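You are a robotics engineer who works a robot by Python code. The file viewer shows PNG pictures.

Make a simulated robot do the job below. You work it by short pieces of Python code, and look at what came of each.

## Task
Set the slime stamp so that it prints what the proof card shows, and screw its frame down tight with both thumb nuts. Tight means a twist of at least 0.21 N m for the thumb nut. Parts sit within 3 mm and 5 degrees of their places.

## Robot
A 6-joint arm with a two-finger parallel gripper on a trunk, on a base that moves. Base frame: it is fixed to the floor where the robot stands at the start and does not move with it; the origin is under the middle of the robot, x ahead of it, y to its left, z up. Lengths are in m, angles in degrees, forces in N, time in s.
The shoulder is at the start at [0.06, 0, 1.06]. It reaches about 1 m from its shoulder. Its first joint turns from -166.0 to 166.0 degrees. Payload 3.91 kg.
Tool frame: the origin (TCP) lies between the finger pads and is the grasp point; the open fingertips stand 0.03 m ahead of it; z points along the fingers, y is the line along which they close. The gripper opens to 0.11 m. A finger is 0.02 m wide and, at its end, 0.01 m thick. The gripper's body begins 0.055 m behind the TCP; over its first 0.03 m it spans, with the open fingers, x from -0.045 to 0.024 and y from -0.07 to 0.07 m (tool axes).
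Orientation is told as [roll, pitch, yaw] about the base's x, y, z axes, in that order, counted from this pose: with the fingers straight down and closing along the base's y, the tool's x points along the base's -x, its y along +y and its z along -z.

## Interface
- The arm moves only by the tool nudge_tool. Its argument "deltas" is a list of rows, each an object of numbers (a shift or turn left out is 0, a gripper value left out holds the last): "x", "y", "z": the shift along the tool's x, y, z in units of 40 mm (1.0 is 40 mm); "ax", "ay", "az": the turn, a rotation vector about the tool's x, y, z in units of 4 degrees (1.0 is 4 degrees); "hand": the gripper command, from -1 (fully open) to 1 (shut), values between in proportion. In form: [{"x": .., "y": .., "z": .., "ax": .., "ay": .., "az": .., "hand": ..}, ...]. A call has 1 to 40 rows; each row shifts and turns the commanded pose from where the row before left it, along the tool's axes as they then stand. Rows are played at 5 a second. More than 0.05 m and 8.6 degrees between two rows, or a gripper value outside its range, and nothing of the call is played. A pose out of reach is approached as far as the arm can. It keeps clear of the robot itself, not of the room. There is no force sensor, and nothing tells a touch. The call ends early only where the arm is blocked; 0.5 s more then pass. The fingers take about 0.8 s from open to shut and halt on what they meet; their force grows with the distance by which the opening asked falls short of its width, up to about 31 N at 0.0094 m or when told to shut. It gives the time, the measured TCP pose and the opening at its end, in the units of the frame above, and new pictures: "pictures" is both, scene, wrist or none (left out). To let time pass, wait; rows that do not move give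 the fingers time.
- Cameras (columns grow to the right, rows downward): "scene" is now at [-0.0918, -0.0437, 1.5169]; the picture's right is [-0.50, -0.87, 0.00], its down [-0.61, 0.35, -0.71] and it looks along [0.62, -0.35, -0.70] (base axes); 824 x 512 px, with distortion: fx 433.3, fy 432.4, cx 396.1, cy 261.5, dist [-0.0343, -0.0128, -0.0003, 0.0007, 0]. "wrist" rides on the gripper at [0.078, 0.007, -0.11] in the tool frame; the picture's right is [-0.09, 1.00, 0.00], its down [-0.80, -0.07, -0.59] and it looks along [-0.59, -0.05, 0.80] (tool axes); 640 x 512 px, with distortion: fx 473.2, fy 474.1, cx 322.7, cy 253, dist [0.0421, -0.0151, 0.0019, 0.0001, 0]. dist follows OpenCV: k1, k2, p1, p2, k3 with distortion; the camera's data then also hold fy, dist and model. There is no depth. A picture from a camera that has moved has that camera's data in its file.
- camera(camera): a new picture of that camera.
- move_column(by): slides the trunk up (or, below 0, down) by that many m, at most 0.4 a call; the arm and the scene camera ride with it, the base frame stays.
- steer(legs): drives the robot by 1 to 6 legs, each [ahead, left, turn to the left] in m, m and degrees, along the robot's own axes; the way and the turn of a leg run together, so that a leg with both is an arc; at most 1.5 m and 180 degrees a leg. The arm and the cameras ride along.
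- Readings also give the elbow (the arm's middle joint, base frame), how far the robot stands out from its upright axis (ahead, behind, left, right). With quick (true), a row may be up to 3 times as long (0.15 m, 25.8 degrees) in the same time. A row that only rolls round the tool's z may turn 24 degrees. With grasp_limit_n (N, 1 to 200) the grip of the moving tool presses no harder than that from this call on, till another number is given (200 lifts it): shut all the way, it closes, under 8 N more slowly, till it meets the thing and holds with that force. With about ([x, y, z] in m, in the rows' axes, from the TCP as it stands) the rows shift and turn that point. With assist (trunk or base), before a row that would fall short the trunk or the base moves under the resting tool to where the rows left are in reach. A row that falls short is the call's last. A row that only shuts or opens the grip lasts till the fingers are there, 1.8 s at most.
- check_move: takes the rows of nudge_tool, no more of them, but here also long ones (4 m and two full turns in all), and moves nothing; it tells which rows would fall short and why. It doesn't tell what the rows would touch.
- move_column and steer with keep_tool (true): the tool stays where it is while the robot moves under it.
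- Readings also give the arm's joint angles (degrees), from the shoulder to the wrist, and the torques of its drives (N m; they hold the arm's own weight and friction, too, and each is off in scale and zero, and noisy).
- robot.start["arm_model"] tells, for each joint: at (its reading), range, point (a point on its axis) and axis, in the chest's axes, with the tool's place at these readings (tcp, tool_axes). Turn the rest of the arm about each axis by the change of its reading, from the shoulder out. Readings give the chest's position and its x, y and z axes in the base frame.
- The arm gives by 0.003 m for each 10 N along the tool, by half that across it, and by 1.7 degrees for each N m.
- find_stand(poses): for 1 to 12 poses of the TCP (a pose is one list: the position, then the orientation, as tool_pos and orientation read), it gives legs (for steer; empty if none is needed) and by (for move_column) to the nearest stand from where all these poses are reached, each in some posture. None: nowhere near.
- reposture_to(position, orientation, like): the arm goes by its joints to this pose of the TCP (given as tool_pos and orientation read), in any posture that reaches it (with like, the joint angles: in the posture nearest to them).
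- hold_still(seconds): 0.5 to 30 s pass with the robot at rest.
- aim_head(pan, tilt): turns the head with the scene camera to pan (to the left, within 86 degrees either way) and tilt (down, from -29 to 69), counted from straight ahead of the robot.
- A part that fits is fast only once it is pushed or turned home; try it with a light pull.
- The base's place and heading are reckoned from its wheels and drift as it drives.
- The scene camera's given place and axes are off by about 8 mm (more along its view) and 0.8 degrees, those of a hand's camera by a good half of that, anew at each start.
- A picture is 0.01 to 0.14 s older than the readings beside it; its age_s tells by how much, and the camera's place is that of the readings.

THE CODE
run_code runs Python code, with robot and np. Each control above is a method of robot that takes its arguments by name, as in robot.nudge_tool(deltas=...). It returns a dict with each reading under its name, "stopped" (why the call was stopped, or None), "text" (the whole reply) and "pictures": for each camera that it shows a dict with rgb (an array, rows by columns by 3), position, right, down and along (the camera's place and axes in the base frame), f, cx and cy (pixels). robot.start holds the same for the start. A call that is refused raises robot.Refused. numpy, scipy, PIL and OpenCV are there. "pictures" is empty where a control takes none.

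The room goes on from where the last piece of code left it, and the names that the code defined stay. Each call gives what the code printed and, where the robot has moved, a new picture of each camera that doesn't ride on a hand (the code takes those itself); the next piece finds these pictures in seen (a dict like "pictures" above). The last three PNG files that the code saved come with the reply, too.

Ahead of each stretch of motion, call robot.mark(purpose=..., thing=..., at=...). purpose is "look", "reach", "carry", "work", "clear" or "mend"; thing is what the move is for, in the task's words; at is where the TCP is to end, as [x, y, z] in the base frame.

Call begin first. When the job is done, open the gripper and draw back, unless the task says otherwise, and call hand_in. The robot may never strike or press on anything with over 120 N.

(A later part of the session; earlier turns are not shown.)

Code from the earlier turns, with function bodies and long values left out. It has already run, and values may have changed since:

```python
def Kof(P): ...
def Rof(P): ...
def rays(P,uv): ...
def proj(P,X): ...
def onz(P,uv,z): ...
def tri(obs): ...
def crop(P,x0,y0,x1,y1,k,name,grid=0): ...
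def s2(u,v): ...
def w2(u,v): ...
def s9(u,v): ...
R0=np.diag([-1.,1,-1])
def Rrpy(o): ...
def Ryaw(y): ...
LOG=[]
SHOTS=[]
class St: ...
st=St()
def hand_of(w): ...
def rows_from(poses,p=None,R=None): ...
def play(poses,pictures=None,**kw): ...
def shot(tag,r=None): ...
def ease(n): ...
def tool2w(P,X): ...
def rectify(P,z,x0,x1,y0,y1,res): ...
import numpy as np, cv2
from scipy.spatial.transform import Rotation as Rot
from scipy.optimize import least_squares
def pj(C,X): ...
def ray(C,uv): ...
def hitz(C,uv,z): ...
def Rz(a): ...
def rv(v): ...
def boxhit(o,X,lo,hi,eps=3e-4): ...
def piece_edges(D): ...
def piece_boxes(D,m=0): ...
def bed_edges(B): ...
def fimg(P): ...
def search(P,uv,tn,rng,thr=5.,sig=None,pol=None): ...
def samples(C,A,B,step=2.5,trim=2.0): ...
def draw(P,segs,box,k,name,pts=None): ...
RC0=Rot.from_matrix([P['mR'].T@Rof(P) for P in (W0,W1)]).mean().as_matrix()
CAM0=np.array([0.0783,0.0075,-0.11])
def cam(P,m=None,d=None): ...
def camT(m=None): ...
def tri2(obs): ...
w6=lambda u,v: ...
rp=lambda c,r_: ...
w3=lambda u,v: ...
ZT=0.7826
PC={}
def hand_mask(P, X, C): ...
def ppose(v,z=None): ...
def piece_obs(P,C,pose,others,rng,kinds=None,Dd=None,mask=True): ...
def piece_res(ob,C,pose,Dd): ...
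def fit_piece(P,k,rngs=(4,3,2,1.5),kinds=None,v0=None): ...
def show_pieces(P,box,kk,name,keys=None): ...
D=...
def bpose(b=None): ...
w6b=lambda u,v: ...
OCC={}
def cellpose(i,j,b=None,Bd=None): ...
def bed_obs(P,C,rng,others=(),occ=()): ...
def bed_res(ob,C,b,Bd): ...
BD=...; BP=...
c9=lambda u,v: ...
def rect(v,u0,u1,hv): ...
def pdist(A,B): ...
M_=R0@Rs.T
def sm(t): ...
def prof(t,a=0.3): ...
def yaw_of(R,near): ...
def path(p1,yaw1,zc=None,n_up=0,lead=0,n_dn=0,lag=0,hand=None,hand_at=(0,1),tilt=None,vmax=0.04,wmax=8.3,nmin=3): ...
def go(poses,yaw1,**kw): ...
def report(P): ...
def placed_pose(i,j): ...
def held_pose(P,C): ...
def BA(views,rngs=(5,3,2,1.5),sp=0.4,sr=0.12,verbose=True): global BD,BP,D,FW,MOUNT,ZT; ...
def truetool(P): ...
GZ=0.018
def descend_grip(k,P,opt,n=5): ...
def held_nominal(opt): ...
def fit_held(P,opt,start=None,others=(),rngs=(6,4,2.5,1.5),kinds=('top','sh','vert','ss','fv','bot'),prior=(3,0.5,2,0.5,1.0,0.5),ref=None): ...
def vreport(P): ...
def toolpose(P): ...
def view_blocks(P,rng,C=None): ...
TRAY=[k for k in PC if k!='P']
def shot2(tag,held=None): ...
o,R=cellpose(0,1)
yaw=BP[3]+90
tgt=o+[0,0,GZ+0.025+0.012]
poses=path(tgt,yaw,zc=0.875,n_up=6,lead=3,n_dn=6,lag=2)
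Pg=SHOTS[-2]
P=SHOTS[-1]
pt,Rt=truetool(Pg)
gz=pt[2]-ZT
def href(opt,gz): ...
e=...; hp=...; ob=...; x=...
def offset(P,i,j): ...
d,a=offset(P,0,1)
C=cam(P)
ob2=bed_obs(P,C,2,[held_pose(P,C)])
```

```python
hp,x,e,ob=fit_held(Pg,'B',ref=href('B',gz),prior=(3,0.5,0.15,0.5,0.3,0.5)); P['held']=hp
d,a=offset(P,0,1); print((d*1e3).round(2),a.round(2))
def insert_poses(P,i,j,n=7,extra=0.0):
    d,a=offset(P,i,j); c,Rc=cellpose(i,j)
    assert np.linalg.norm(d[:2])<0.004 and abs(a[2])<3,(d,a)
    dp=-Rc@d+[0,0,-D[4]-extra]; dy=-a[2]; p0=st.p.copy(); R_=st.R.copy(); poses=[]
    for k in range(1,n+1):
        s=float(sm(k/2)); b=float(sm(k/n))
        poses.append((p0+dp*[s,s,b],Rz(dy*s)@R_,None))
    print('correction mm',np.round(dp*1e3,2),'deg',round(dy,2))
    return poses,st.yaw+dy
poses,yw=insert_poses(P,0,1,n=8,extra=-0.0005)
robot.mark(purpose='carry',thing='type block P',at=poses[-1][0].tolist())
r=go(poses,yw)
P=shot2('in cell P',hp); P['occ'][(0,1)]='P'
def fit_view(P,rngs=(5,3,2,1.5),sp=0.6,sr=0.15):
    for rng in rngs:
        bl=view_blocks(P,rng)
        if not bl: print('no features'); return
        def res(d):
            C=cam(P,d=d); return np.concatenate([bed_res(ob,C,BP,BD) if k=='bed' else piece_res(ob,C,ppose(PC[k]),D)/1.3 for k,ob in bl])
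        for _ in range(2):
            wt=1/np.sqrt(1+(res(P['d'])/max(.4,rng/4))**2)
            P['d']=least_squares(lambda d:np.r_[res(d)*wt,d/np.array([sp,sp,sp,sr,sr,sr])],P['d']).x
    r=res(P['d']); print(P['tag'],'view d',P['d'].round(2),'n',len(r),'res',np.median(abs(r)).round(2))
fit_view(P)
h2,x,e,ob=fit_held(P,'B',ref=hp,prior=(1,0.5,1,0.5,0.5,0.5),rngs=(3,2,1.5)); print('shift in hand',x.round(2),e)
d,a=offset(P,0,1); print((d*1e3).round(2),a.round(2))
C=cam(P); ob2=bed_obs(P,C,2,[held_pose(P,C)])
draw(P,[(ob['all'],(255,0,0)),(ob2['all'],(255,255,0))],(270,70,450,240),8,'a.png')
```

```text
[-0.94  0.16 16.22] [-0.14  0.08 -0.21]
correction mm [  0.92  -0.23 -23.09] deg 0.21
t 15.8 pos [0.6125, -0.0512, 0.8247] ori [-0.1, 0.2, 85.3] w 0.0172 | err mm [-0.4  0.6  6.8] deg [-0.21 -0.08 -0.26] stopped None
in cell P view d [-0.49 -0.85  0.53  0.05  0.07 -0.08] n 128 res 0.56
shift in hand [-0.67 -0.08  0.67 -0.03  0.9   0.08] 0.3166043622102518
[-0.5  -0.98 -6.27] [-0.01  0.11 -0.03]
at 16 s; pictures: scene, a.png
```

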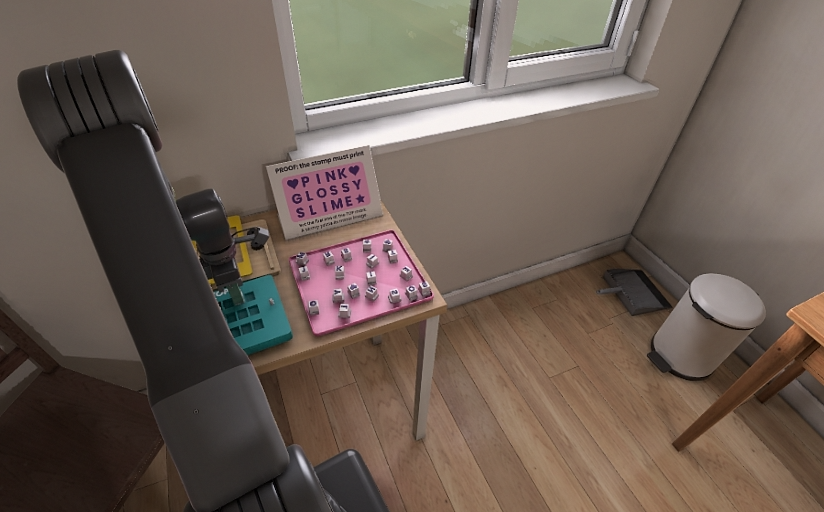

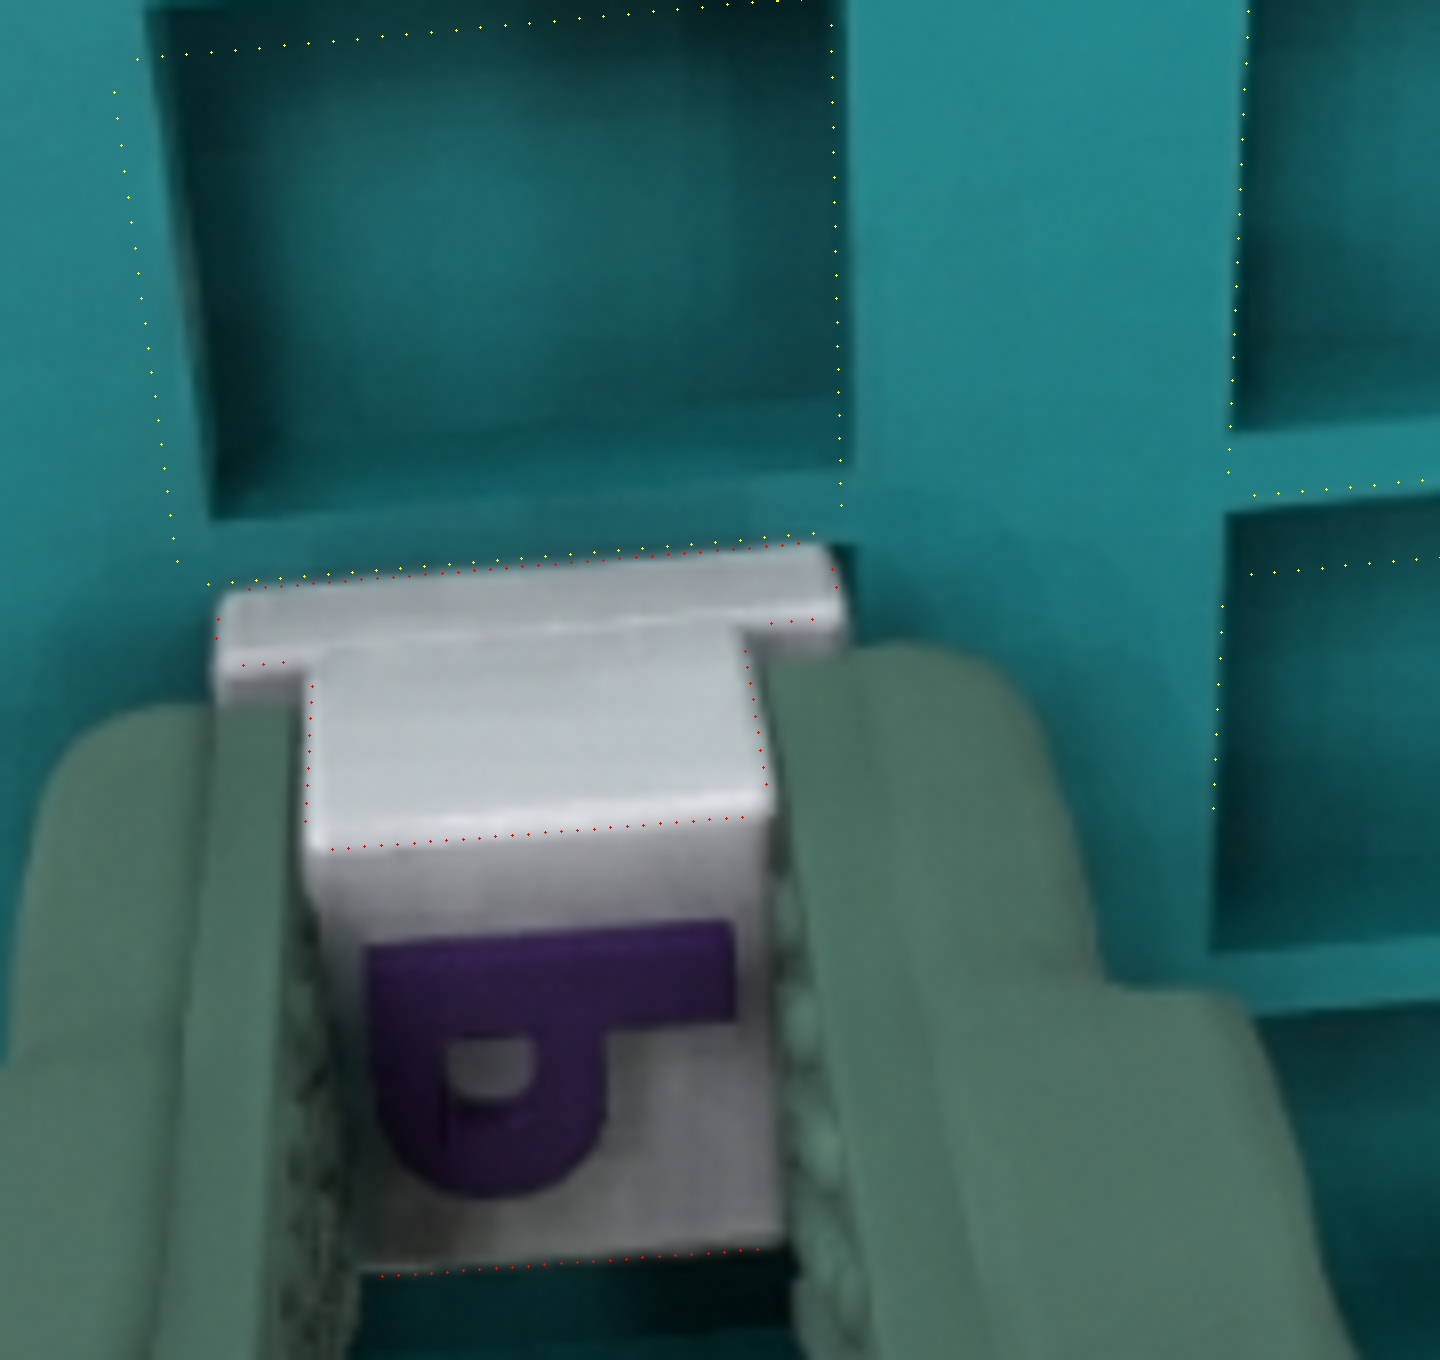

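```python
P=SHOTS[-1]; P['occ']={}; P['cp0']=P['cp'].copy(); P['cp']=P['cp']+[0,0,0.0068]; P['d']=np.zeros(6)
fit_view(P,rngs=(5,3,2,1.5),sp=1.0,sr=0.4)
d,a=offset(P,0,1); print((d*1e3).round(2),a.round(2))
print(st.last['text']); print(LOG[-2][2]['text'])
C=cam(P); ob2=bed_obs(P,C,2,[held_pose(P,C)])
draw(P,[(ob2['all'],(255,255,0))],(285,120,390,170),14,'a.png')
draw(P,[(ob2['all'],(255,255,0))],(0,0,640,340),3,'b.png')
```

```text
in cell P view d [ 0.34 -0.37 -0.76 -0.19 -0.24 -0.18] n 640 res 0.09
[ 0.53 -0.59 -0.76] [-0.21 -0.23 -0.14]
time: 15.8
tool_pos: [0.6125, -0.0512, 0.8247]
orientation: [-0.1, 0.2, 85.3]
width: 0.0172
joint angles: [-1.5, 58.5, 0.0, 78.5, -0.3, 42.8, -83.7]
joint torques: [0.97, -13.66, -0.18, -5.06, -0.48, -0.38, -0.02]
elbow: [0.3998, 0.0076, 1.3241]
joints allow a turn about the tool's z of: [250.0, -80.0]
trunk travel left (down, up): [-0.475, 0.065]
robot x, y, heading: [-0.0017, 0.0011, 0.1]
stands out: [0.67, 0.28, 0.28, 0.28]
chest position: [0.0005, -0.001, 1.0603]
chest axes: [[1.0, 0.0001, -0.0005], [-0.0001, 1.0, -0.0002], [0.0005, 0.0002, 1.0]]
head pan, tilt: [-29.7, 44.8]
time: 14.0
tool_pos: [0.6115, -0.0513, 0.8422]
orientation: [0.0, 0.2, 85.4]
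width: 0.0172
joint angles: [-1.6, 56.5, 0.0, 78.9, -0.3, 44.6, -83.6]
joint torques: [0.14, -19.72, -0.34, -7.23, -0.85, -0.09, -0.06]
elbow: [0.3916, 0.0078, 1.3391]
joints allow a turn about the tool's z of: [250.0, -80.0]
trunk travel left (down, up): [-0.475, 0.065]
robot x, y, heading: [-0.0017, 0.0011, 0.1]
stands out: [0.669, 0.28, 0.28, 0.28]
chest position: [0.0019, -0.0, 1.0593]
chest axes: [[1.0, 0.0, -0.0017], [0.0, 1.0, 0.0001], [0.0017, -0.0001, 1.0]]
head pan, tilt: [-29.7, 44.8]
at 16 s; pictures: a.png, b.png
```

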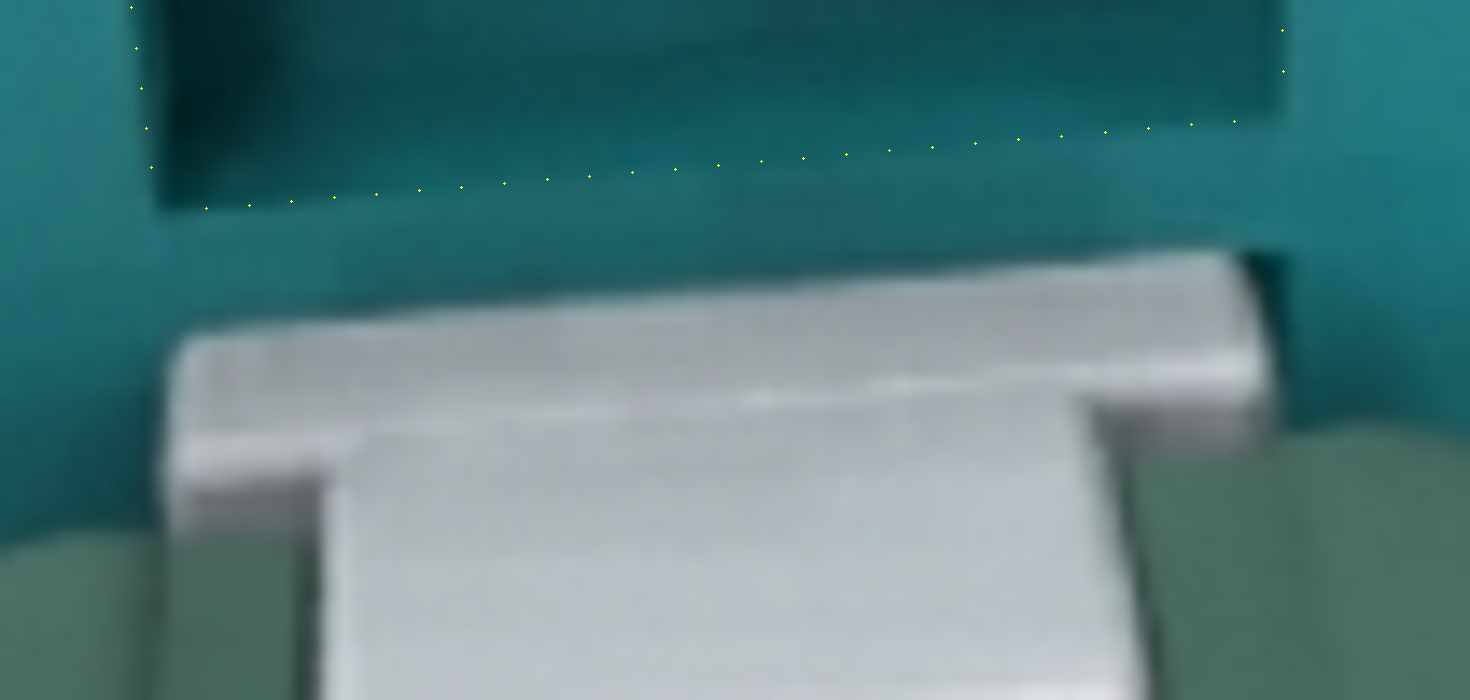

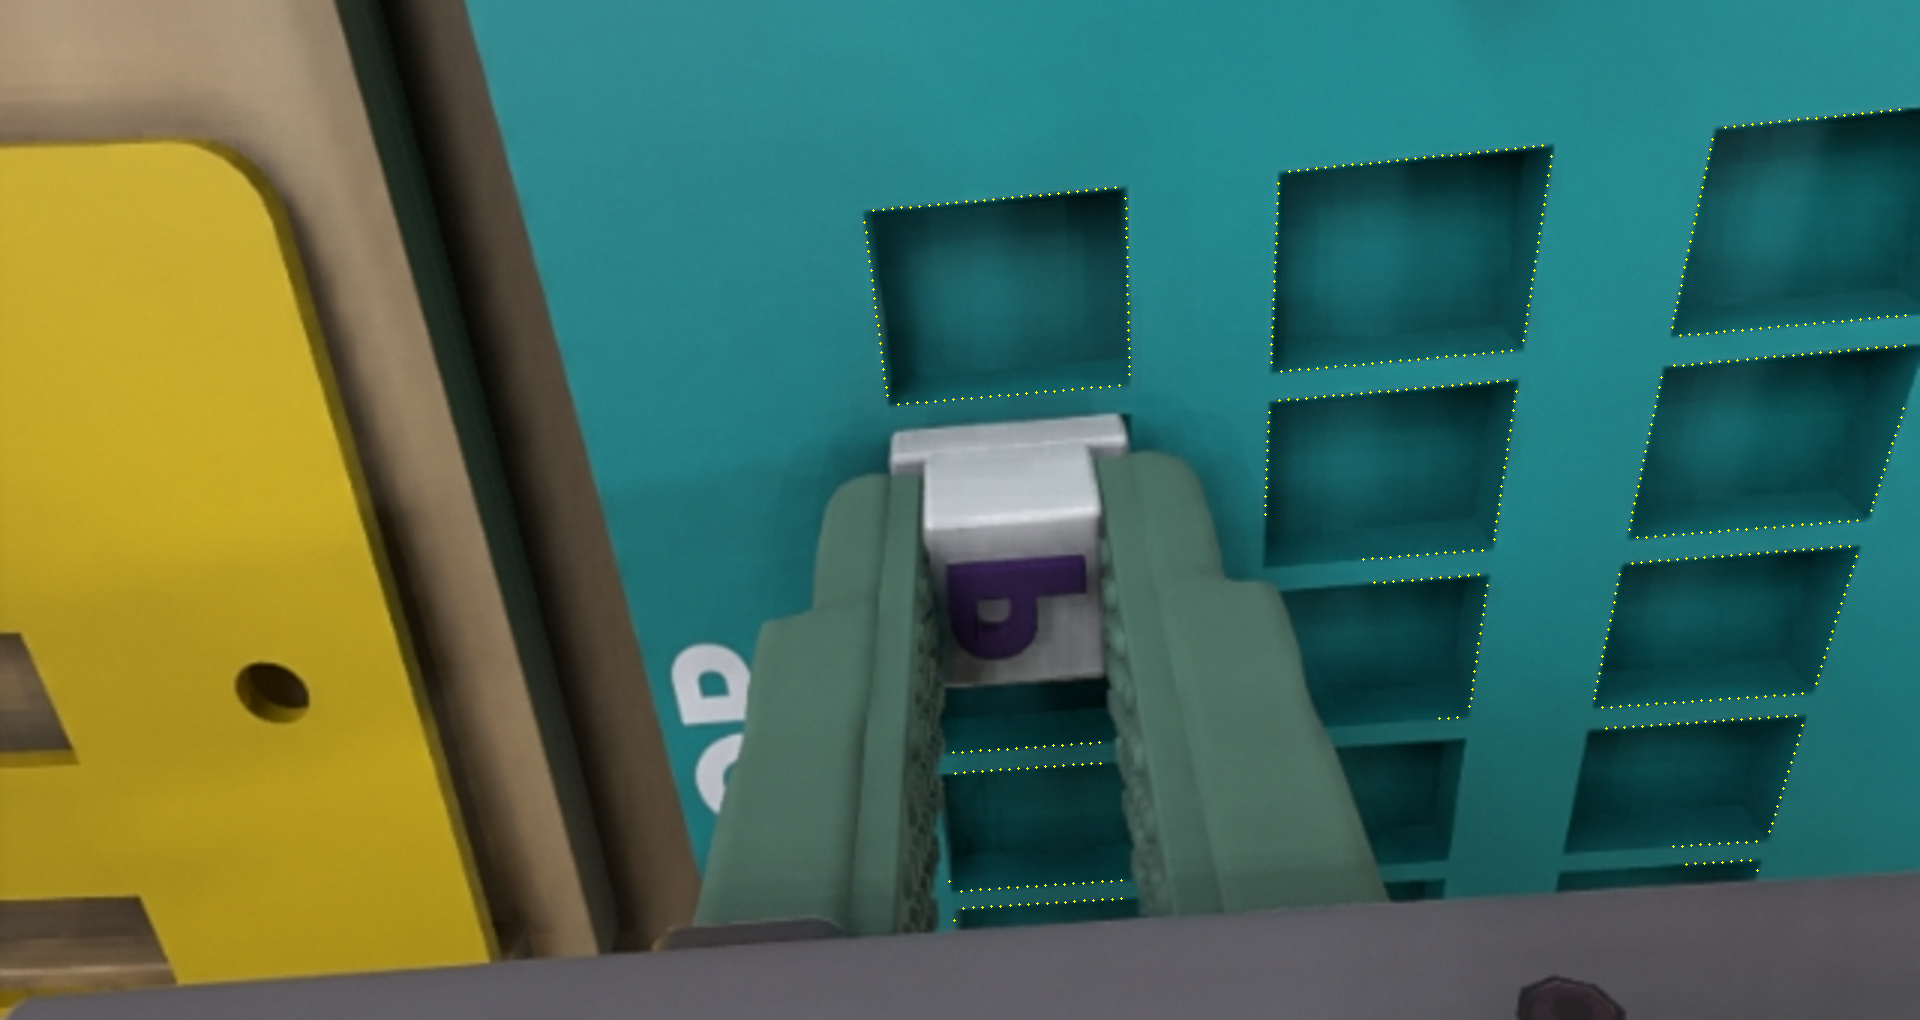

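```python
c,Rc=cellpose(0,1); dp=Rc@np.array([-0.0004,0.0005,0])+[0,0,0.0082]; p0=st.p.copy()
poses=[(p0+dp*[a,a,b],st.R,None) for a,b in ((0,0.5),(0.3,1),(1,1))]
robot.mark(purpose='mend',thing='type block P',at=poses[-1][0].tolist())
r=go(poses,st.yaw)
P=shot2('low hover P',hp); fit_view(P,sp=0.8,sr=0.25)
d,a=offset(P,0,1); print((d*1e3).round(2),a.round(2)); print(r['joint torques'],r['chest position'],r['chest axes'])
C=cam(P); ob2=bed_obs(P,C,2,[held_pose(P,C)])
draw(P,[(ob2['all'],(255,255,0))],(285,120,390,170),14,'a.png')
```

```text
t 16.7 pos [0.6118, -0.0524, 0.8274] ori [0.1, 0.1, 85.4] w 0.0172 | err mm [-0.8 -1.1  1.3] deg [-0.09  0.11 -0.16] stopped None
low hover P view d [ 0.67 -1.14 -0.04 -0.13  0.09 -0.26] n 641 res 0.08
[ 0.28 -0.8   1.36] [-0.18  0.11 -0.21]
[-0.76, -19.72, -0.19, -7.26, -0.99, 0.02, 0.03] [0.0022, -0.0002, 1.0595] [[1.0, -0.0002, -0.0017], [0.0002, 1.0, 0.0], [0.0017, 0.0, 1.0]]
at 17 s; pictures: scene, a.png
```

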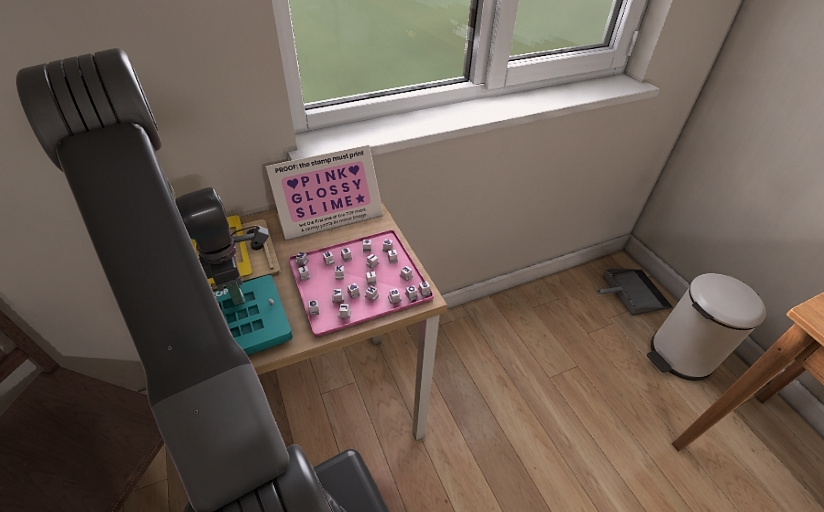

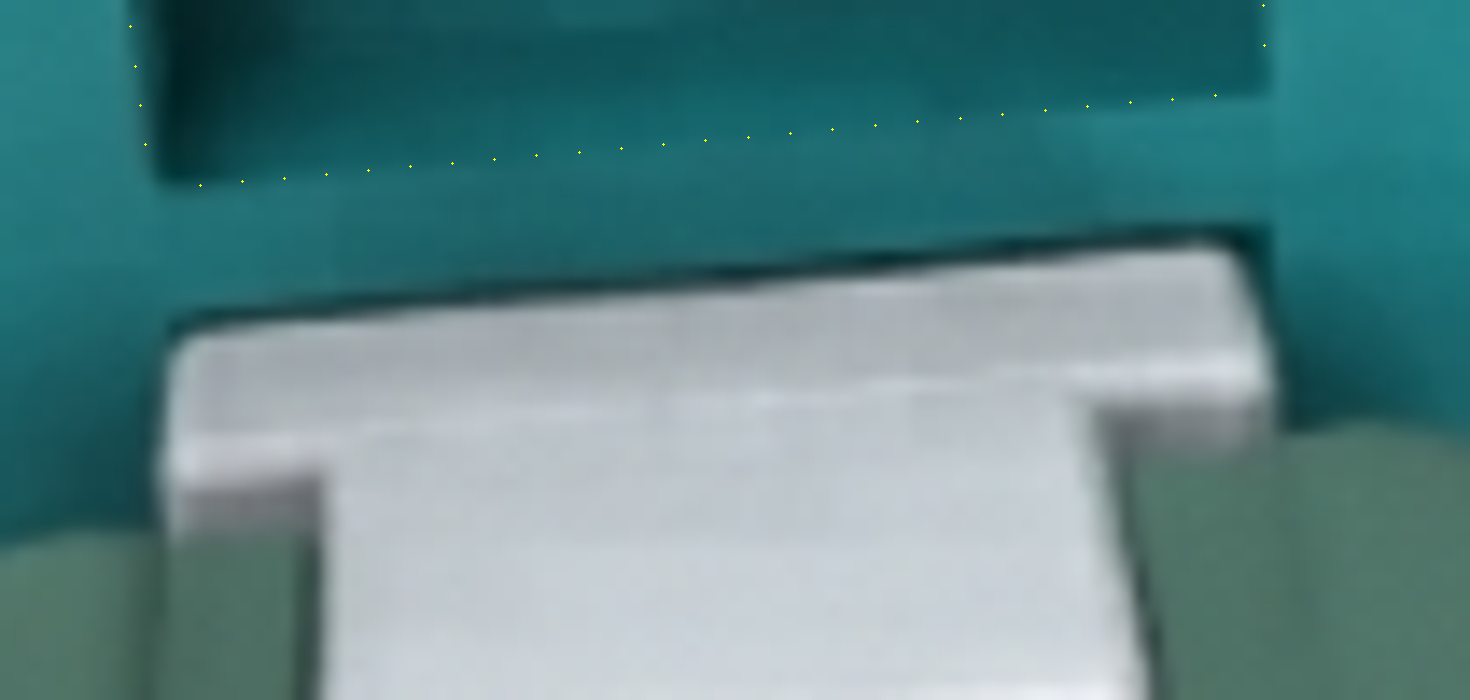

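```python
def camread(P):
    Rt=Rof(P)@RC0.T; return ((P['position']-Rt@CAM0-P['cp'])*1e3).round(2)
for Q in SHOTS[2:]: print(Q['tag'],'cam',camread(Q),'tool',((Q['mp']-Q['cp'])*1e3).round(1),'vision',Q['d'].round(2))
dp=Rc@np.array([-0.00028,0.0008,0]); p0=st.p.copy()
poses=[(p0+dp,st.R,None)]
r=go(poses,st.yaw)
d0=SHOTS[-1]['d'].copy()
P=shot2('low hover P2',hp); fit_view(P,sp=0.8,sr=0.25)
d,a=offset(P,0,1); print((d*1e3).round(2),a.round(2)); print(r['joint torques'],r['chest position'],r['chest axes'],camread(P))
```

```text
hover P cam [-0.28 -0.93  0.32] tool [-0.9  1.2  0.6] vision [0.15 0.16 0.24 0.07 0.03 0.09]
grip P cam [-0.36  0.67 -1.04] tool [-0.9 -0.2 -0.1] vision [-0.18 -0.34 -0.23 -0.02 -0.16 -0.  ]
hover cell P cam [-0.38 -0.25  0.98] tool [-0.5  0.3  1.2] vision [ 0.07  0.18 -0.07 -0.09  0.06 -0.05]
in cell P cam [0.04 0.22 1.08] tool [-0.4  0.6 -0. ] vision [ 0.34 -0.37 -0.76 -0.19 -0.24 -0.18]
low hover P cam [1.37 0.26 1.99] tool [-0.8 -1.1  1.3] vision [ 0.67 -1.14 -0.04 -0.13  0.09 -0.26]
t 17.2 pos [0.6117, -0.0519, 0.8277] ori [0.1, 0.1, 85.4] w 0.0172 | err mm [-0.7 -1.5  1.6] deg [-0.09  0.11 -0.16] stopped None
low hover P2 view d [ 0.91 -1.31  0.24 -0.13  0.08 -0.24] n 649 res 0.09
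[ 0.26 -0.15  1.64] [-0.18  0.1  -0.19]
[-0.64, -19.97, -0.19, -6.71, -0.95, -0.01, -0.01] [0.0022, -0.0003, 1.0595] [[1.0, 0.0, -0.0017], [0.0, 1.0, 0.0], [0.0017, 0.0, 1.0]] [ 1.49 -0.03  2.31]
at 17 s; pictures: scene
```

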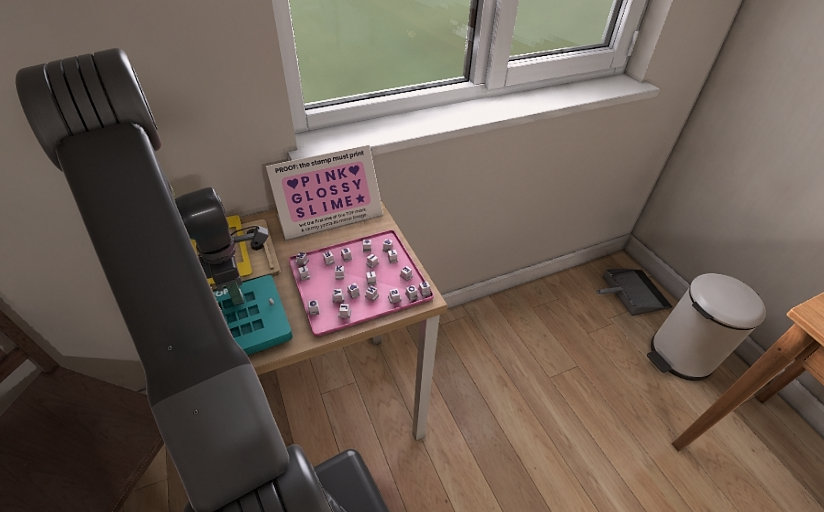

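```python
p0=st.p.copy(); poses=[(p0+[0,0,-0.001],st.R,None),(p0+[0,0,-0.0021],st.R,None)]
r=go(poses,st.yaw)
P=shot2('low hover P3',hp); fit_view(P,sp=0.8,sr=0.25)
d,a=offset(P,0,1); print((d*1e3).round(2),a.round(2)); print(r['joint torques'],r['chest position'],r['chest axes'],camread(P))
```

```text
t 17.7 pos [0.6118, -0.0502, 0.8257] ori [0.1, 0.1, 85.4] w 0.0172 | err mm [-0.6  0.2  1.7] deg [-0.09  0.11 -0.16] stopped None
low hover P3 view d [ 0.77 -0.6   0.69 -0.12  0.1  -0.23] n 649 res 0.09
[ 0.04  0.55 -0.01] [-0.18  0.12 -0.18]
[-0.12, -19.52, -0.18, -7.56, -0.89, -0.11, -0.04] [0.0022, -0.0002, 1.0595] [[1.0, 0.0, -0.0017], [0.0, 1.0, 0.0], [0.0017, 0.0, 1.0]] [0.27 0.08 1.7 ]
at 18 s; pictures: scene
```

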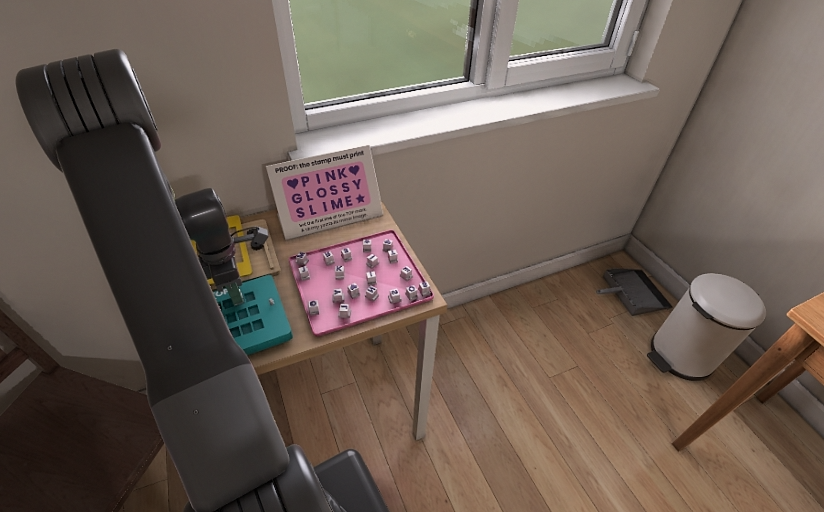

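```python
for i in range(3):
    r=robot.hold_still(seconds=0.6); st.last=r
    P=shot2('settle',hp); fit_view(P,sp=0.8,sr=0.25)
    d,a=offset(P,0,1); print(r['time'],(d*1e3).round(2),a.round(2),r['tool_pos'],r['joint torques'],camread(P))
```

```text
settle view d [ 0.78 -0.45  0.32 -0.15  0.09 -0.22] n 648 res 0.09
18.3 [ 0.05  0.68 -0.38] [-0.2   0.11 -0.17] [0.6117, -0.0501, 0.8254] [-1.07, -18.96, -0.18, -7.17, -0.7, 0.02, -0.02] [0.25 0.22 1.45]
settle view d [ 0.78 -0.46  0.3  -0.16  0.11 -0.22] n 648 res 0.09
18.9 [ 0.04  0.66 -0.4 ] [-0.22  0.13 -0.17] [0.6117, -0.0501, 0.8254] [-1.09, -19.02, -0.14, -6.86, -0.59, -0.06, 0.01] [0.22 0.21 1.44]
settle view d [ 0.76 -0.46  0.28 -0.17  0.11 -0.22] n 647 res 0.09
19.5 [ 0.03  0.65 -0.42] [-0.22  0.13 -0.17] [0.6117, -0.0501, 0.8254] [-1.03, -19.1, -0.27, -6.95, -0.53, -0.02, -0.01] [0.21 0.29 1.43]
at 20 s; pictures: scene
```

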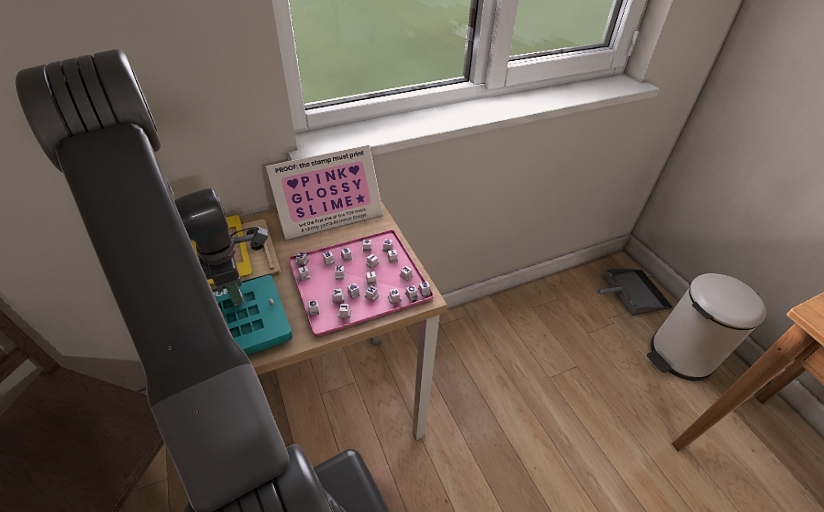

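```python
p0=st.p.copy()
poses=[(p0+Rc@np.array([0,v,z])*1e-3,st.R,None) for v,z in ((-0.3,-0.8),(-0.7,-1.5),(-1.0,-2.0),(-1.2,-2.5),(-1.2,-3.0))]
r=go(poses,st.yaw)
P=shot2('slide P',hp); P['d']=SHOTS[-2]['d'].copy(); fit_view(P,sp=2,sr=0.25,rngs=(7,4,2,1.5))
d,a=offset(P,0,1); print((d*1e3).round(2),a.round(2)); print(r['joint torques'],camread(P))
draw(P,[],(285,120,390,170),14,'a.png')
```

```text
t 20.6 pos [0.6121, -0.0518, 0.8214] ori [0.1, 0.1, 85.4] w 0.0171 | err mm [-0.2 -0.2  0.4] deg [-0.09  0.11 -0.16] stopped None
slide P view d [ 0.55 -0.37  0.49 -0.1   0.07 -0.23] n 633 res 0.08
[-0.17 -0.43 -3.21] [-0.15  0.09 -0.18]
[0.67, -19.6, -0.15, -7.01, -0.92, -0.02, -0.08] [ 1.29 -0.25  1.4 ]
at 21 s; pictures: scene, a.png
```

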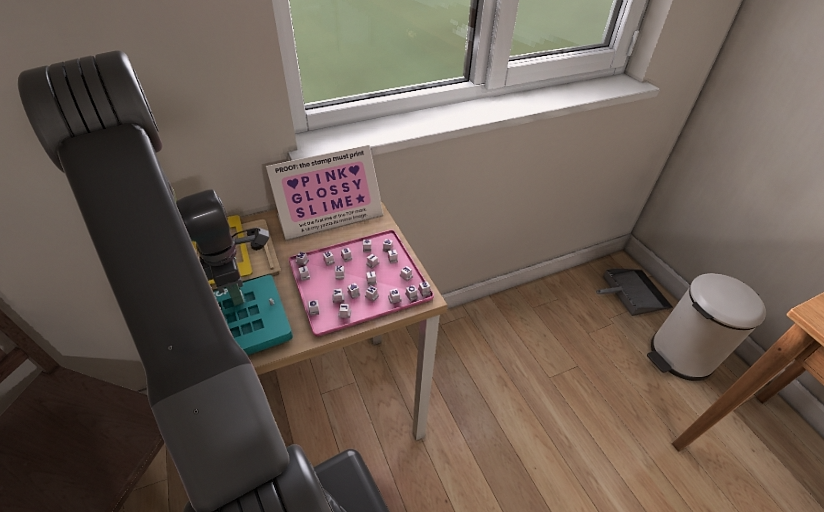

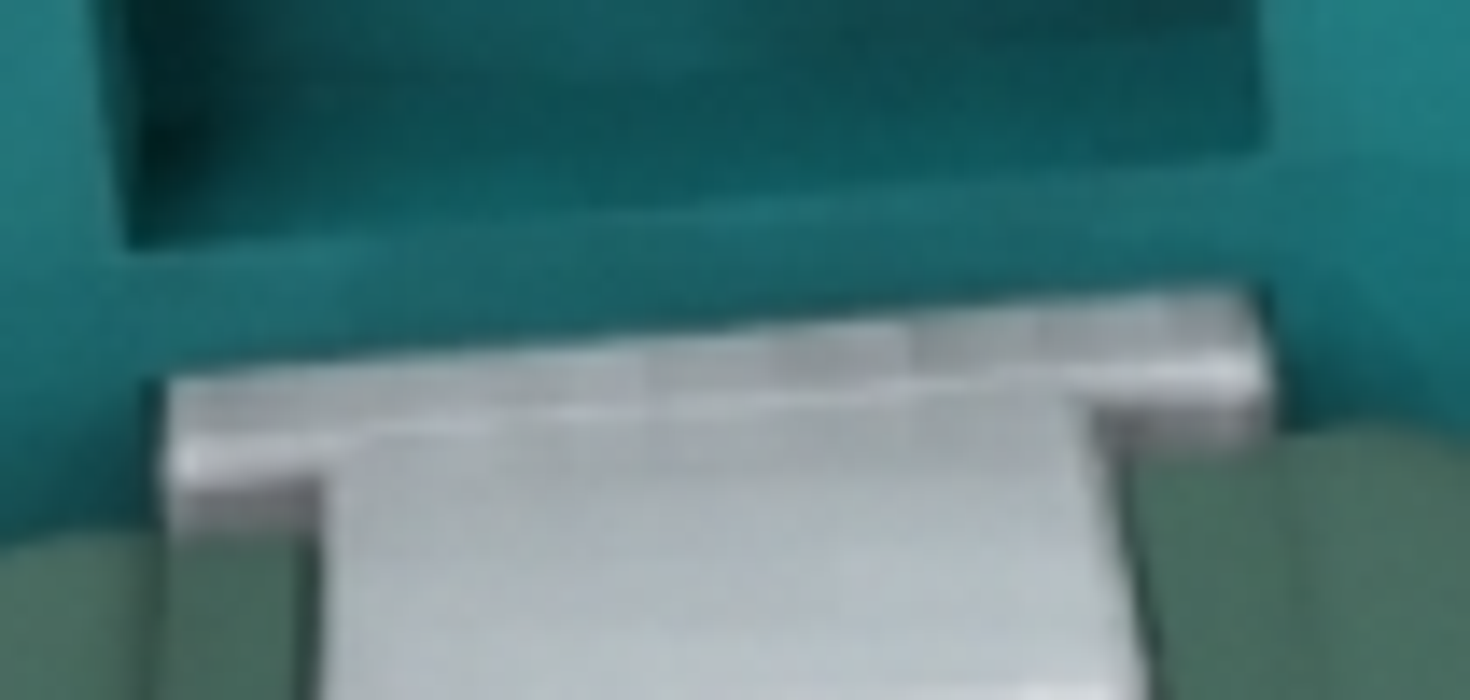

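```python
p0=st.p.copy()
poses=[(p0+Rc@np.array([0,v,z])*1e-3,st.R,None) for v,z in ((0.2,-2),(0.35,-4.5),(0.35,-5.7))]
robot.mark(purpose='carry',thing='type block P',at=poses[-1][0].tolist())
r=go(poses,st.yaw)
P=shot2('seat P',hp); P['d']=SHOTS[-2]['d'].copy(); P['occ'][(0,1)]='P'; fit_view(P,sp=2,sr=0.25,rngs=(7,4,2,1.5))
d,a=offset(P,0,1); print((d*1e3).round(2),a.round(2)); print(r['joint torques'],camread(P))
draw(P,[],(285,120,390,170),14,'a.png')
```

```text
t 21.4 pos [0.6122, -0.0511, 0.8177] ori [0.2, 0.0, 85.4] w 0.0171 | err mm [-0.1  0.2  2.4] deg [ 0.02  0.2  -0.16] stopped None
seat P view d [ 0.39 -0.72  1.65 -0.1   0.11 -0.19] n 603 res 0.09
[-0.33 -0.44 -7.75] [-0.16  0.13 -0.15]
[1.73, -17.98, -0.23, -6.66, -1.01, -0.21, -0.05] [-0.71 -0.35  3.03]
at 21 s; pictures: scene, a.png
```

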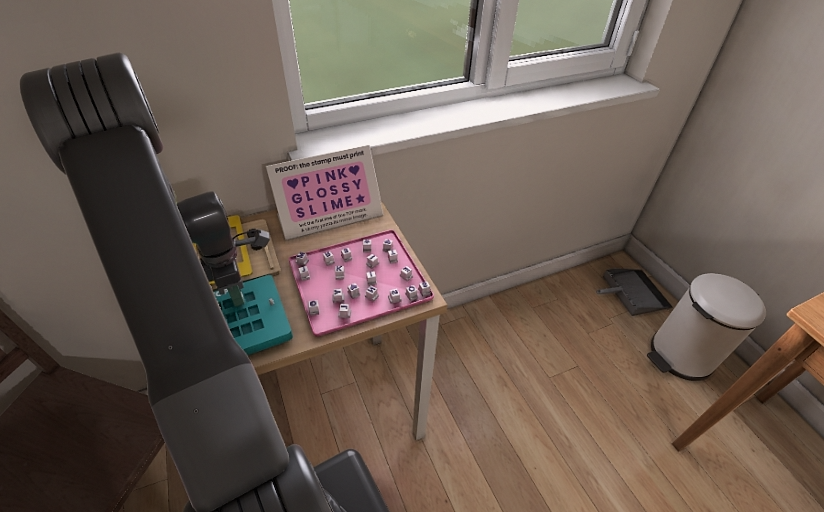

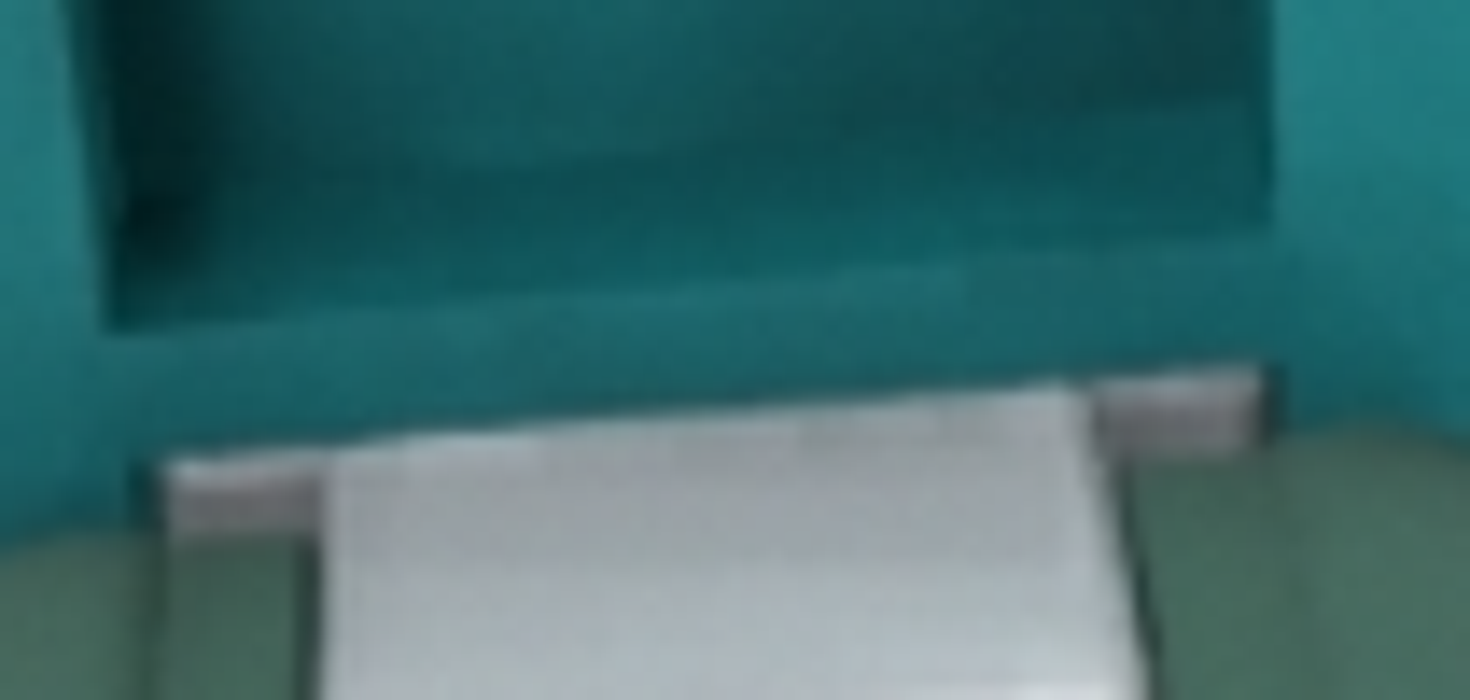

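```python
OCC[(0,1)]='P'
OPEN=hand_of(0.030); SHUT=hand_of(0.011)
def grasp_yaw(k,opt,flip=False):
    y=PC[k][2]+(90 if opt=='B' else -90)+(180 if flip else 0)
    y=(y+180)%360-180
    return y
def release():
    return play([(st.p.copy(),st.R,OPEN)])
def reach(k,opt,name,flip=False,yaw=None,opening=None,prev=None):
    yaw=grasp_yaw(k,opt,flip) if yaw is None else yaw
    tgt=np.array([PC[k][0],PC[k][1],ZT+0.0178])
    poses=path(tgt,yaw,zc=0.86,n_up=6,lead=3,n_dn=7,lag=3,hand=opening,hand_at=(0.4,1))
    if len(poses)>39: raise Exception('too long')
    c=robot.check_move(deltas=rows_from(poses)); 
    if 'short' in c['text'] and 'no row' not in c['text'].lower(): print(c['text'])
    robot.mark(purpose='reach',thing='type block '+name,at=tgt.tolist())
    r=go(poses+[(poses[-1][0],poses[-1][1],SHUT)],yaw)
    assert not r['stopped'] and 0.0155<r['width']<0.019,r['text']
    TRAY.remove(k)
    P=shot2('grip '+k,held_nominal(opt)); fit_view(P)
    pt,Rt=truetool(P); gz=0.5*(pt[2]-ZT)+0.5*(st.p[2]-ZT)
    hp,x,e,ob=fit_held(P,opt,ref=href(opt,gz),prior=(3,0.5,0.15,0.3,0.25,0.3)); P['held']=hp
    print('held',k,'gz',round(gz*1e3,2),x.round(2),'res',round(e,2))
    st.held=hp; st.k=k; st.opt=opt; st.name=name
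    return P,ob
robot.mark(purpose='clear',thing='type block P',at=st.p.tolist())
release()
P,ob=reach('H1','A','heart')
draw(P,[(ob['all'],(0,255,0))],(270,120,410,240),8,'a.png')
print(robot.check_move(deltas=[{'z':-0.5}])['text'])
```

```text
t 22.2 pos [0.6124, -0.0511, 0.8166] ori [0.2, 0.0, 85.4] w 0.0299 | err mm [0.1 0.2 1.3] deg [ 0.02  0.2  -0.16] stopped None
t 26.0 pos [0.5228, -0.2873, 0.8046] ori [0.4, 0.0, 92.9] w 0.0172 | err mm [-0.3 -0.3  0.2] deg [-0.02  0.4  -0.1 ] stopped None
grip H1 view d [ 0.1  -0.62  0.46 -0.08  0.19 -0.41] n 652 res 0.4
held H1 gz 18.03 [-0.9  -0.19  0.02  0.02  0.39 -0.  ] res 0.46
every row is in reach
at 26 s; pictures: scene, a.png
```

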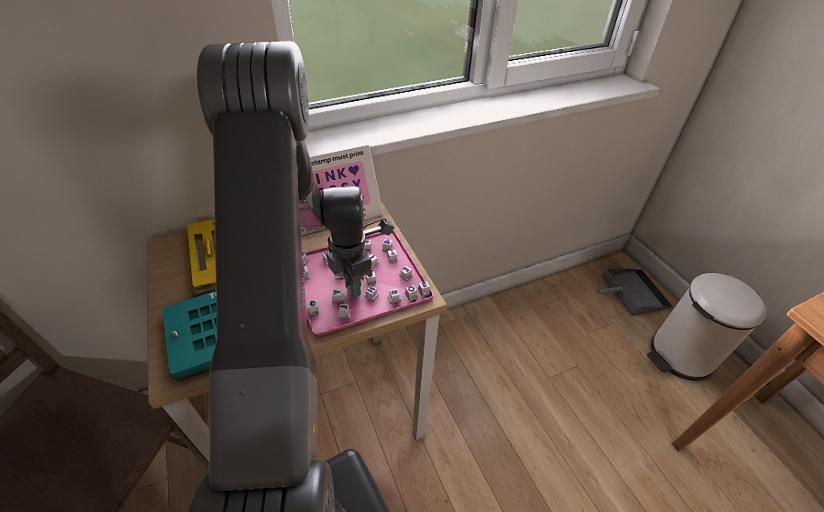

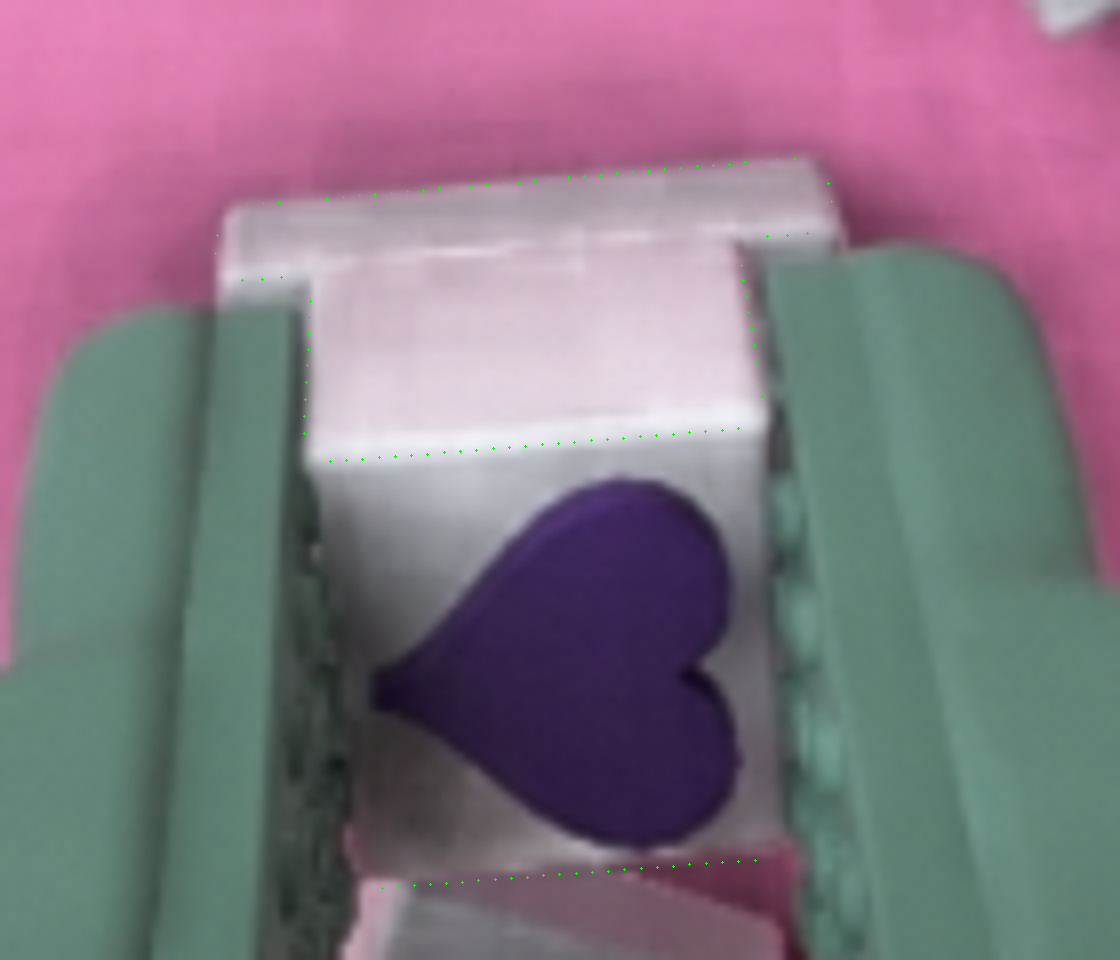

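```python
BAV=[Q for Q in SHOTS if Q['tag'] in('start','tray overview','hover P','grip P','hover cell P','low hover P3','slide P','grip H1')]
BA(BAV,rngs=(4,2.5,1.5),sp=0.5,sr=0.15)
P=SHOTS[-1]; pt,Rt=truetool(P); gz=0.5*(pt[2]-ZT)+0.5*(st.p[2]-ZT)
hp,x,e,ob=fit_held(P,'A',ref=href('A',gz),prior=(3,0.5,0.15,0.3,0.25,0.3)); print(gz,x.round(2)); st.held=P['held']=hp
FU_,FV_=0.013,0.010; AU,AV=2.8,3.4
def tool_for(i,j,su,sv,cu,cv,z,t):
    """tool pose that puts the block's leading corner at (cu,cv,z) mm from its centred place, with tilt share t"""
    c,Rc=cellpose(i,j); Rp=Rc@rv([-sv*AV*t,su*AU*t,0])
    corner=c+Rc@np.array([su*(FU_+cu*1e-3),sv*(FV_+cv*1e-3),z*1e-3])
    top=corner-Rp@np.array([su*FU_,sv*FV_,-D[2]])
    o,R=st.held; Rt=Rp@R.T; return top-Rt@o,Rt
def corner_of(P,i,j,su,sv):
    o,R=held_pose(P,cam(P)); c,Rc=cellpose(i,j); q=Rc.T@(o+R@np.array([su*FU_,sv*FV_,-D[2]])-c)
    return np.array([su*q[0]-FU_,sv*q[1]-FV_,q[2]])*1e3,np.degrees(Rot.from_matrix(Rc.T@R).as_rotvec())
BIAS=np.zeros(3)
def carry(i,j,su,sv):
    st.cell=(i,j,su,sv); p,R=tool_for(i,j,su,sv,-0.7,-0.7,3.5,1); p=p-BIAS*1e-3
    yaw=yaw_of(R,-94.5 if st.opt=='A' else 85.5); tilt=np.degrees(Rot.from_matrix(Ryaw(yaw).T@R).as_rotvec())
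    poses=path(p,yaw,zc=0.871,n_up=6,lead=3,n_dn=6,lag=3,tilt=tilt)
    c=robot.check_move(deltas=rows_from(poses)); assert 'every row is in reach' in c['text'],c['text']
    robot.mark(purpose='carry',thing='type block '+st.name,at=p.tolist())
    r=go(poses,yaw); assert not r['stopped'] and r['width']>0.0155
    P=shot2('hover %d%d'%(i,j),st.held); fit_view(P,rngs=(6,3,2,1.5))
    CT=camT(); pt,Rt=truetool(P); oth=[(Rt.T@(o-pt),Rt.T@R_) for o,R_ in [placed_pose(*c) for c in OCC]]
    h2,x,e,ob=fit_held(P,st.opt,ref=st.held,others=oth,prior=(1,0.5,0.05,0.1,0.1,0.2),rngs=(3,2,1.5),kinds=('sh','vert','ss','fv','bot','top'))
    cq,a=corner_of(P,i,j,su,sv); print('shift in hand',x.round(2),'res',round(e,2),'corner',cq.round(2),'ang',a.round(2))
    C=cam(P); ob2=bed_obs(P,C,2,[held_pose(P,C)]+[placed_pose(*c) for c in OCC],OCC)
    draw(P,[(ob['all'],(255,0,0))]+([(ob2['all'],(255,255,0))] if ob2 else []),(190,0,490,260),5,'a.png')
    return P,x
P,x=carry(0,0,1,-1)
```

```text
med res 0.155 finger res [-0.   0.1  0.1  0.2  0.   0.2  0.2  0.   0.2 -0.2 -0.4 -0.2] [-0.04  0.71]
mount [-3.55 -6.23 -0.82 -0.27 -0.01  0.08] +- [0.31 0.24 0.5  0.06 0.07 0.09]
ZT 0.7868 0.62 D [ 8.79  9.75 23.49 12.89  7.12]
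bed [ 0.5734 -0.0127  0.7841 -4.4591] [0.28 0.29 0.55 0.1 ] [13.38 10.37 42.05 24.04]
start [-0.07 -0.22  0.03 -0.1   0.02  0.08]
tray overview [ 0.11  0.13 -0.09 -0.12 -0.04  0.07]
hover P [0.14 0.27 0.08 0.04 0.06 0.17]
grip P [-0.23 -0.2  -0.33 -0.02 -0.14  0.08]
hover cell P [-0.3   0.55 -0.41 -0.04  0.01  0.07]
low hover P3 [ 0.37 -0.24  0.31 -0.04  0.05 -0.11]
slide P [ 0.16 -0.01  0.11 -0.02  0.02 -0.1 ]
grip H1 [-0.19 -0.27  0.3  -0.01  0.12 -0.27]
0.017721105962062056 [-0.61 -0.18  0.03  0.01  0.32 -0.01]
t 34.1 pos [0.6099, -0.0777, 0.8294] ori [-2.6, 3.1, -94.4] w 0.0172 | err mm [-2.2 -0.6 -0.5] deg [ 0.01 -0.19  0.12] stopped None
hover 00 view d [-0.47  0.07 -0.71 -0.07 -0.09  0.22] n 502 res 0.07
shift in hand [ 0.12  0.13 -0.   -0.    0.01  0.03] res 0.29 corner [-1.07 -0.73  2.82] ang [3.33 2.71 0.22]
at 34 s; pictures: scene, a.png
```

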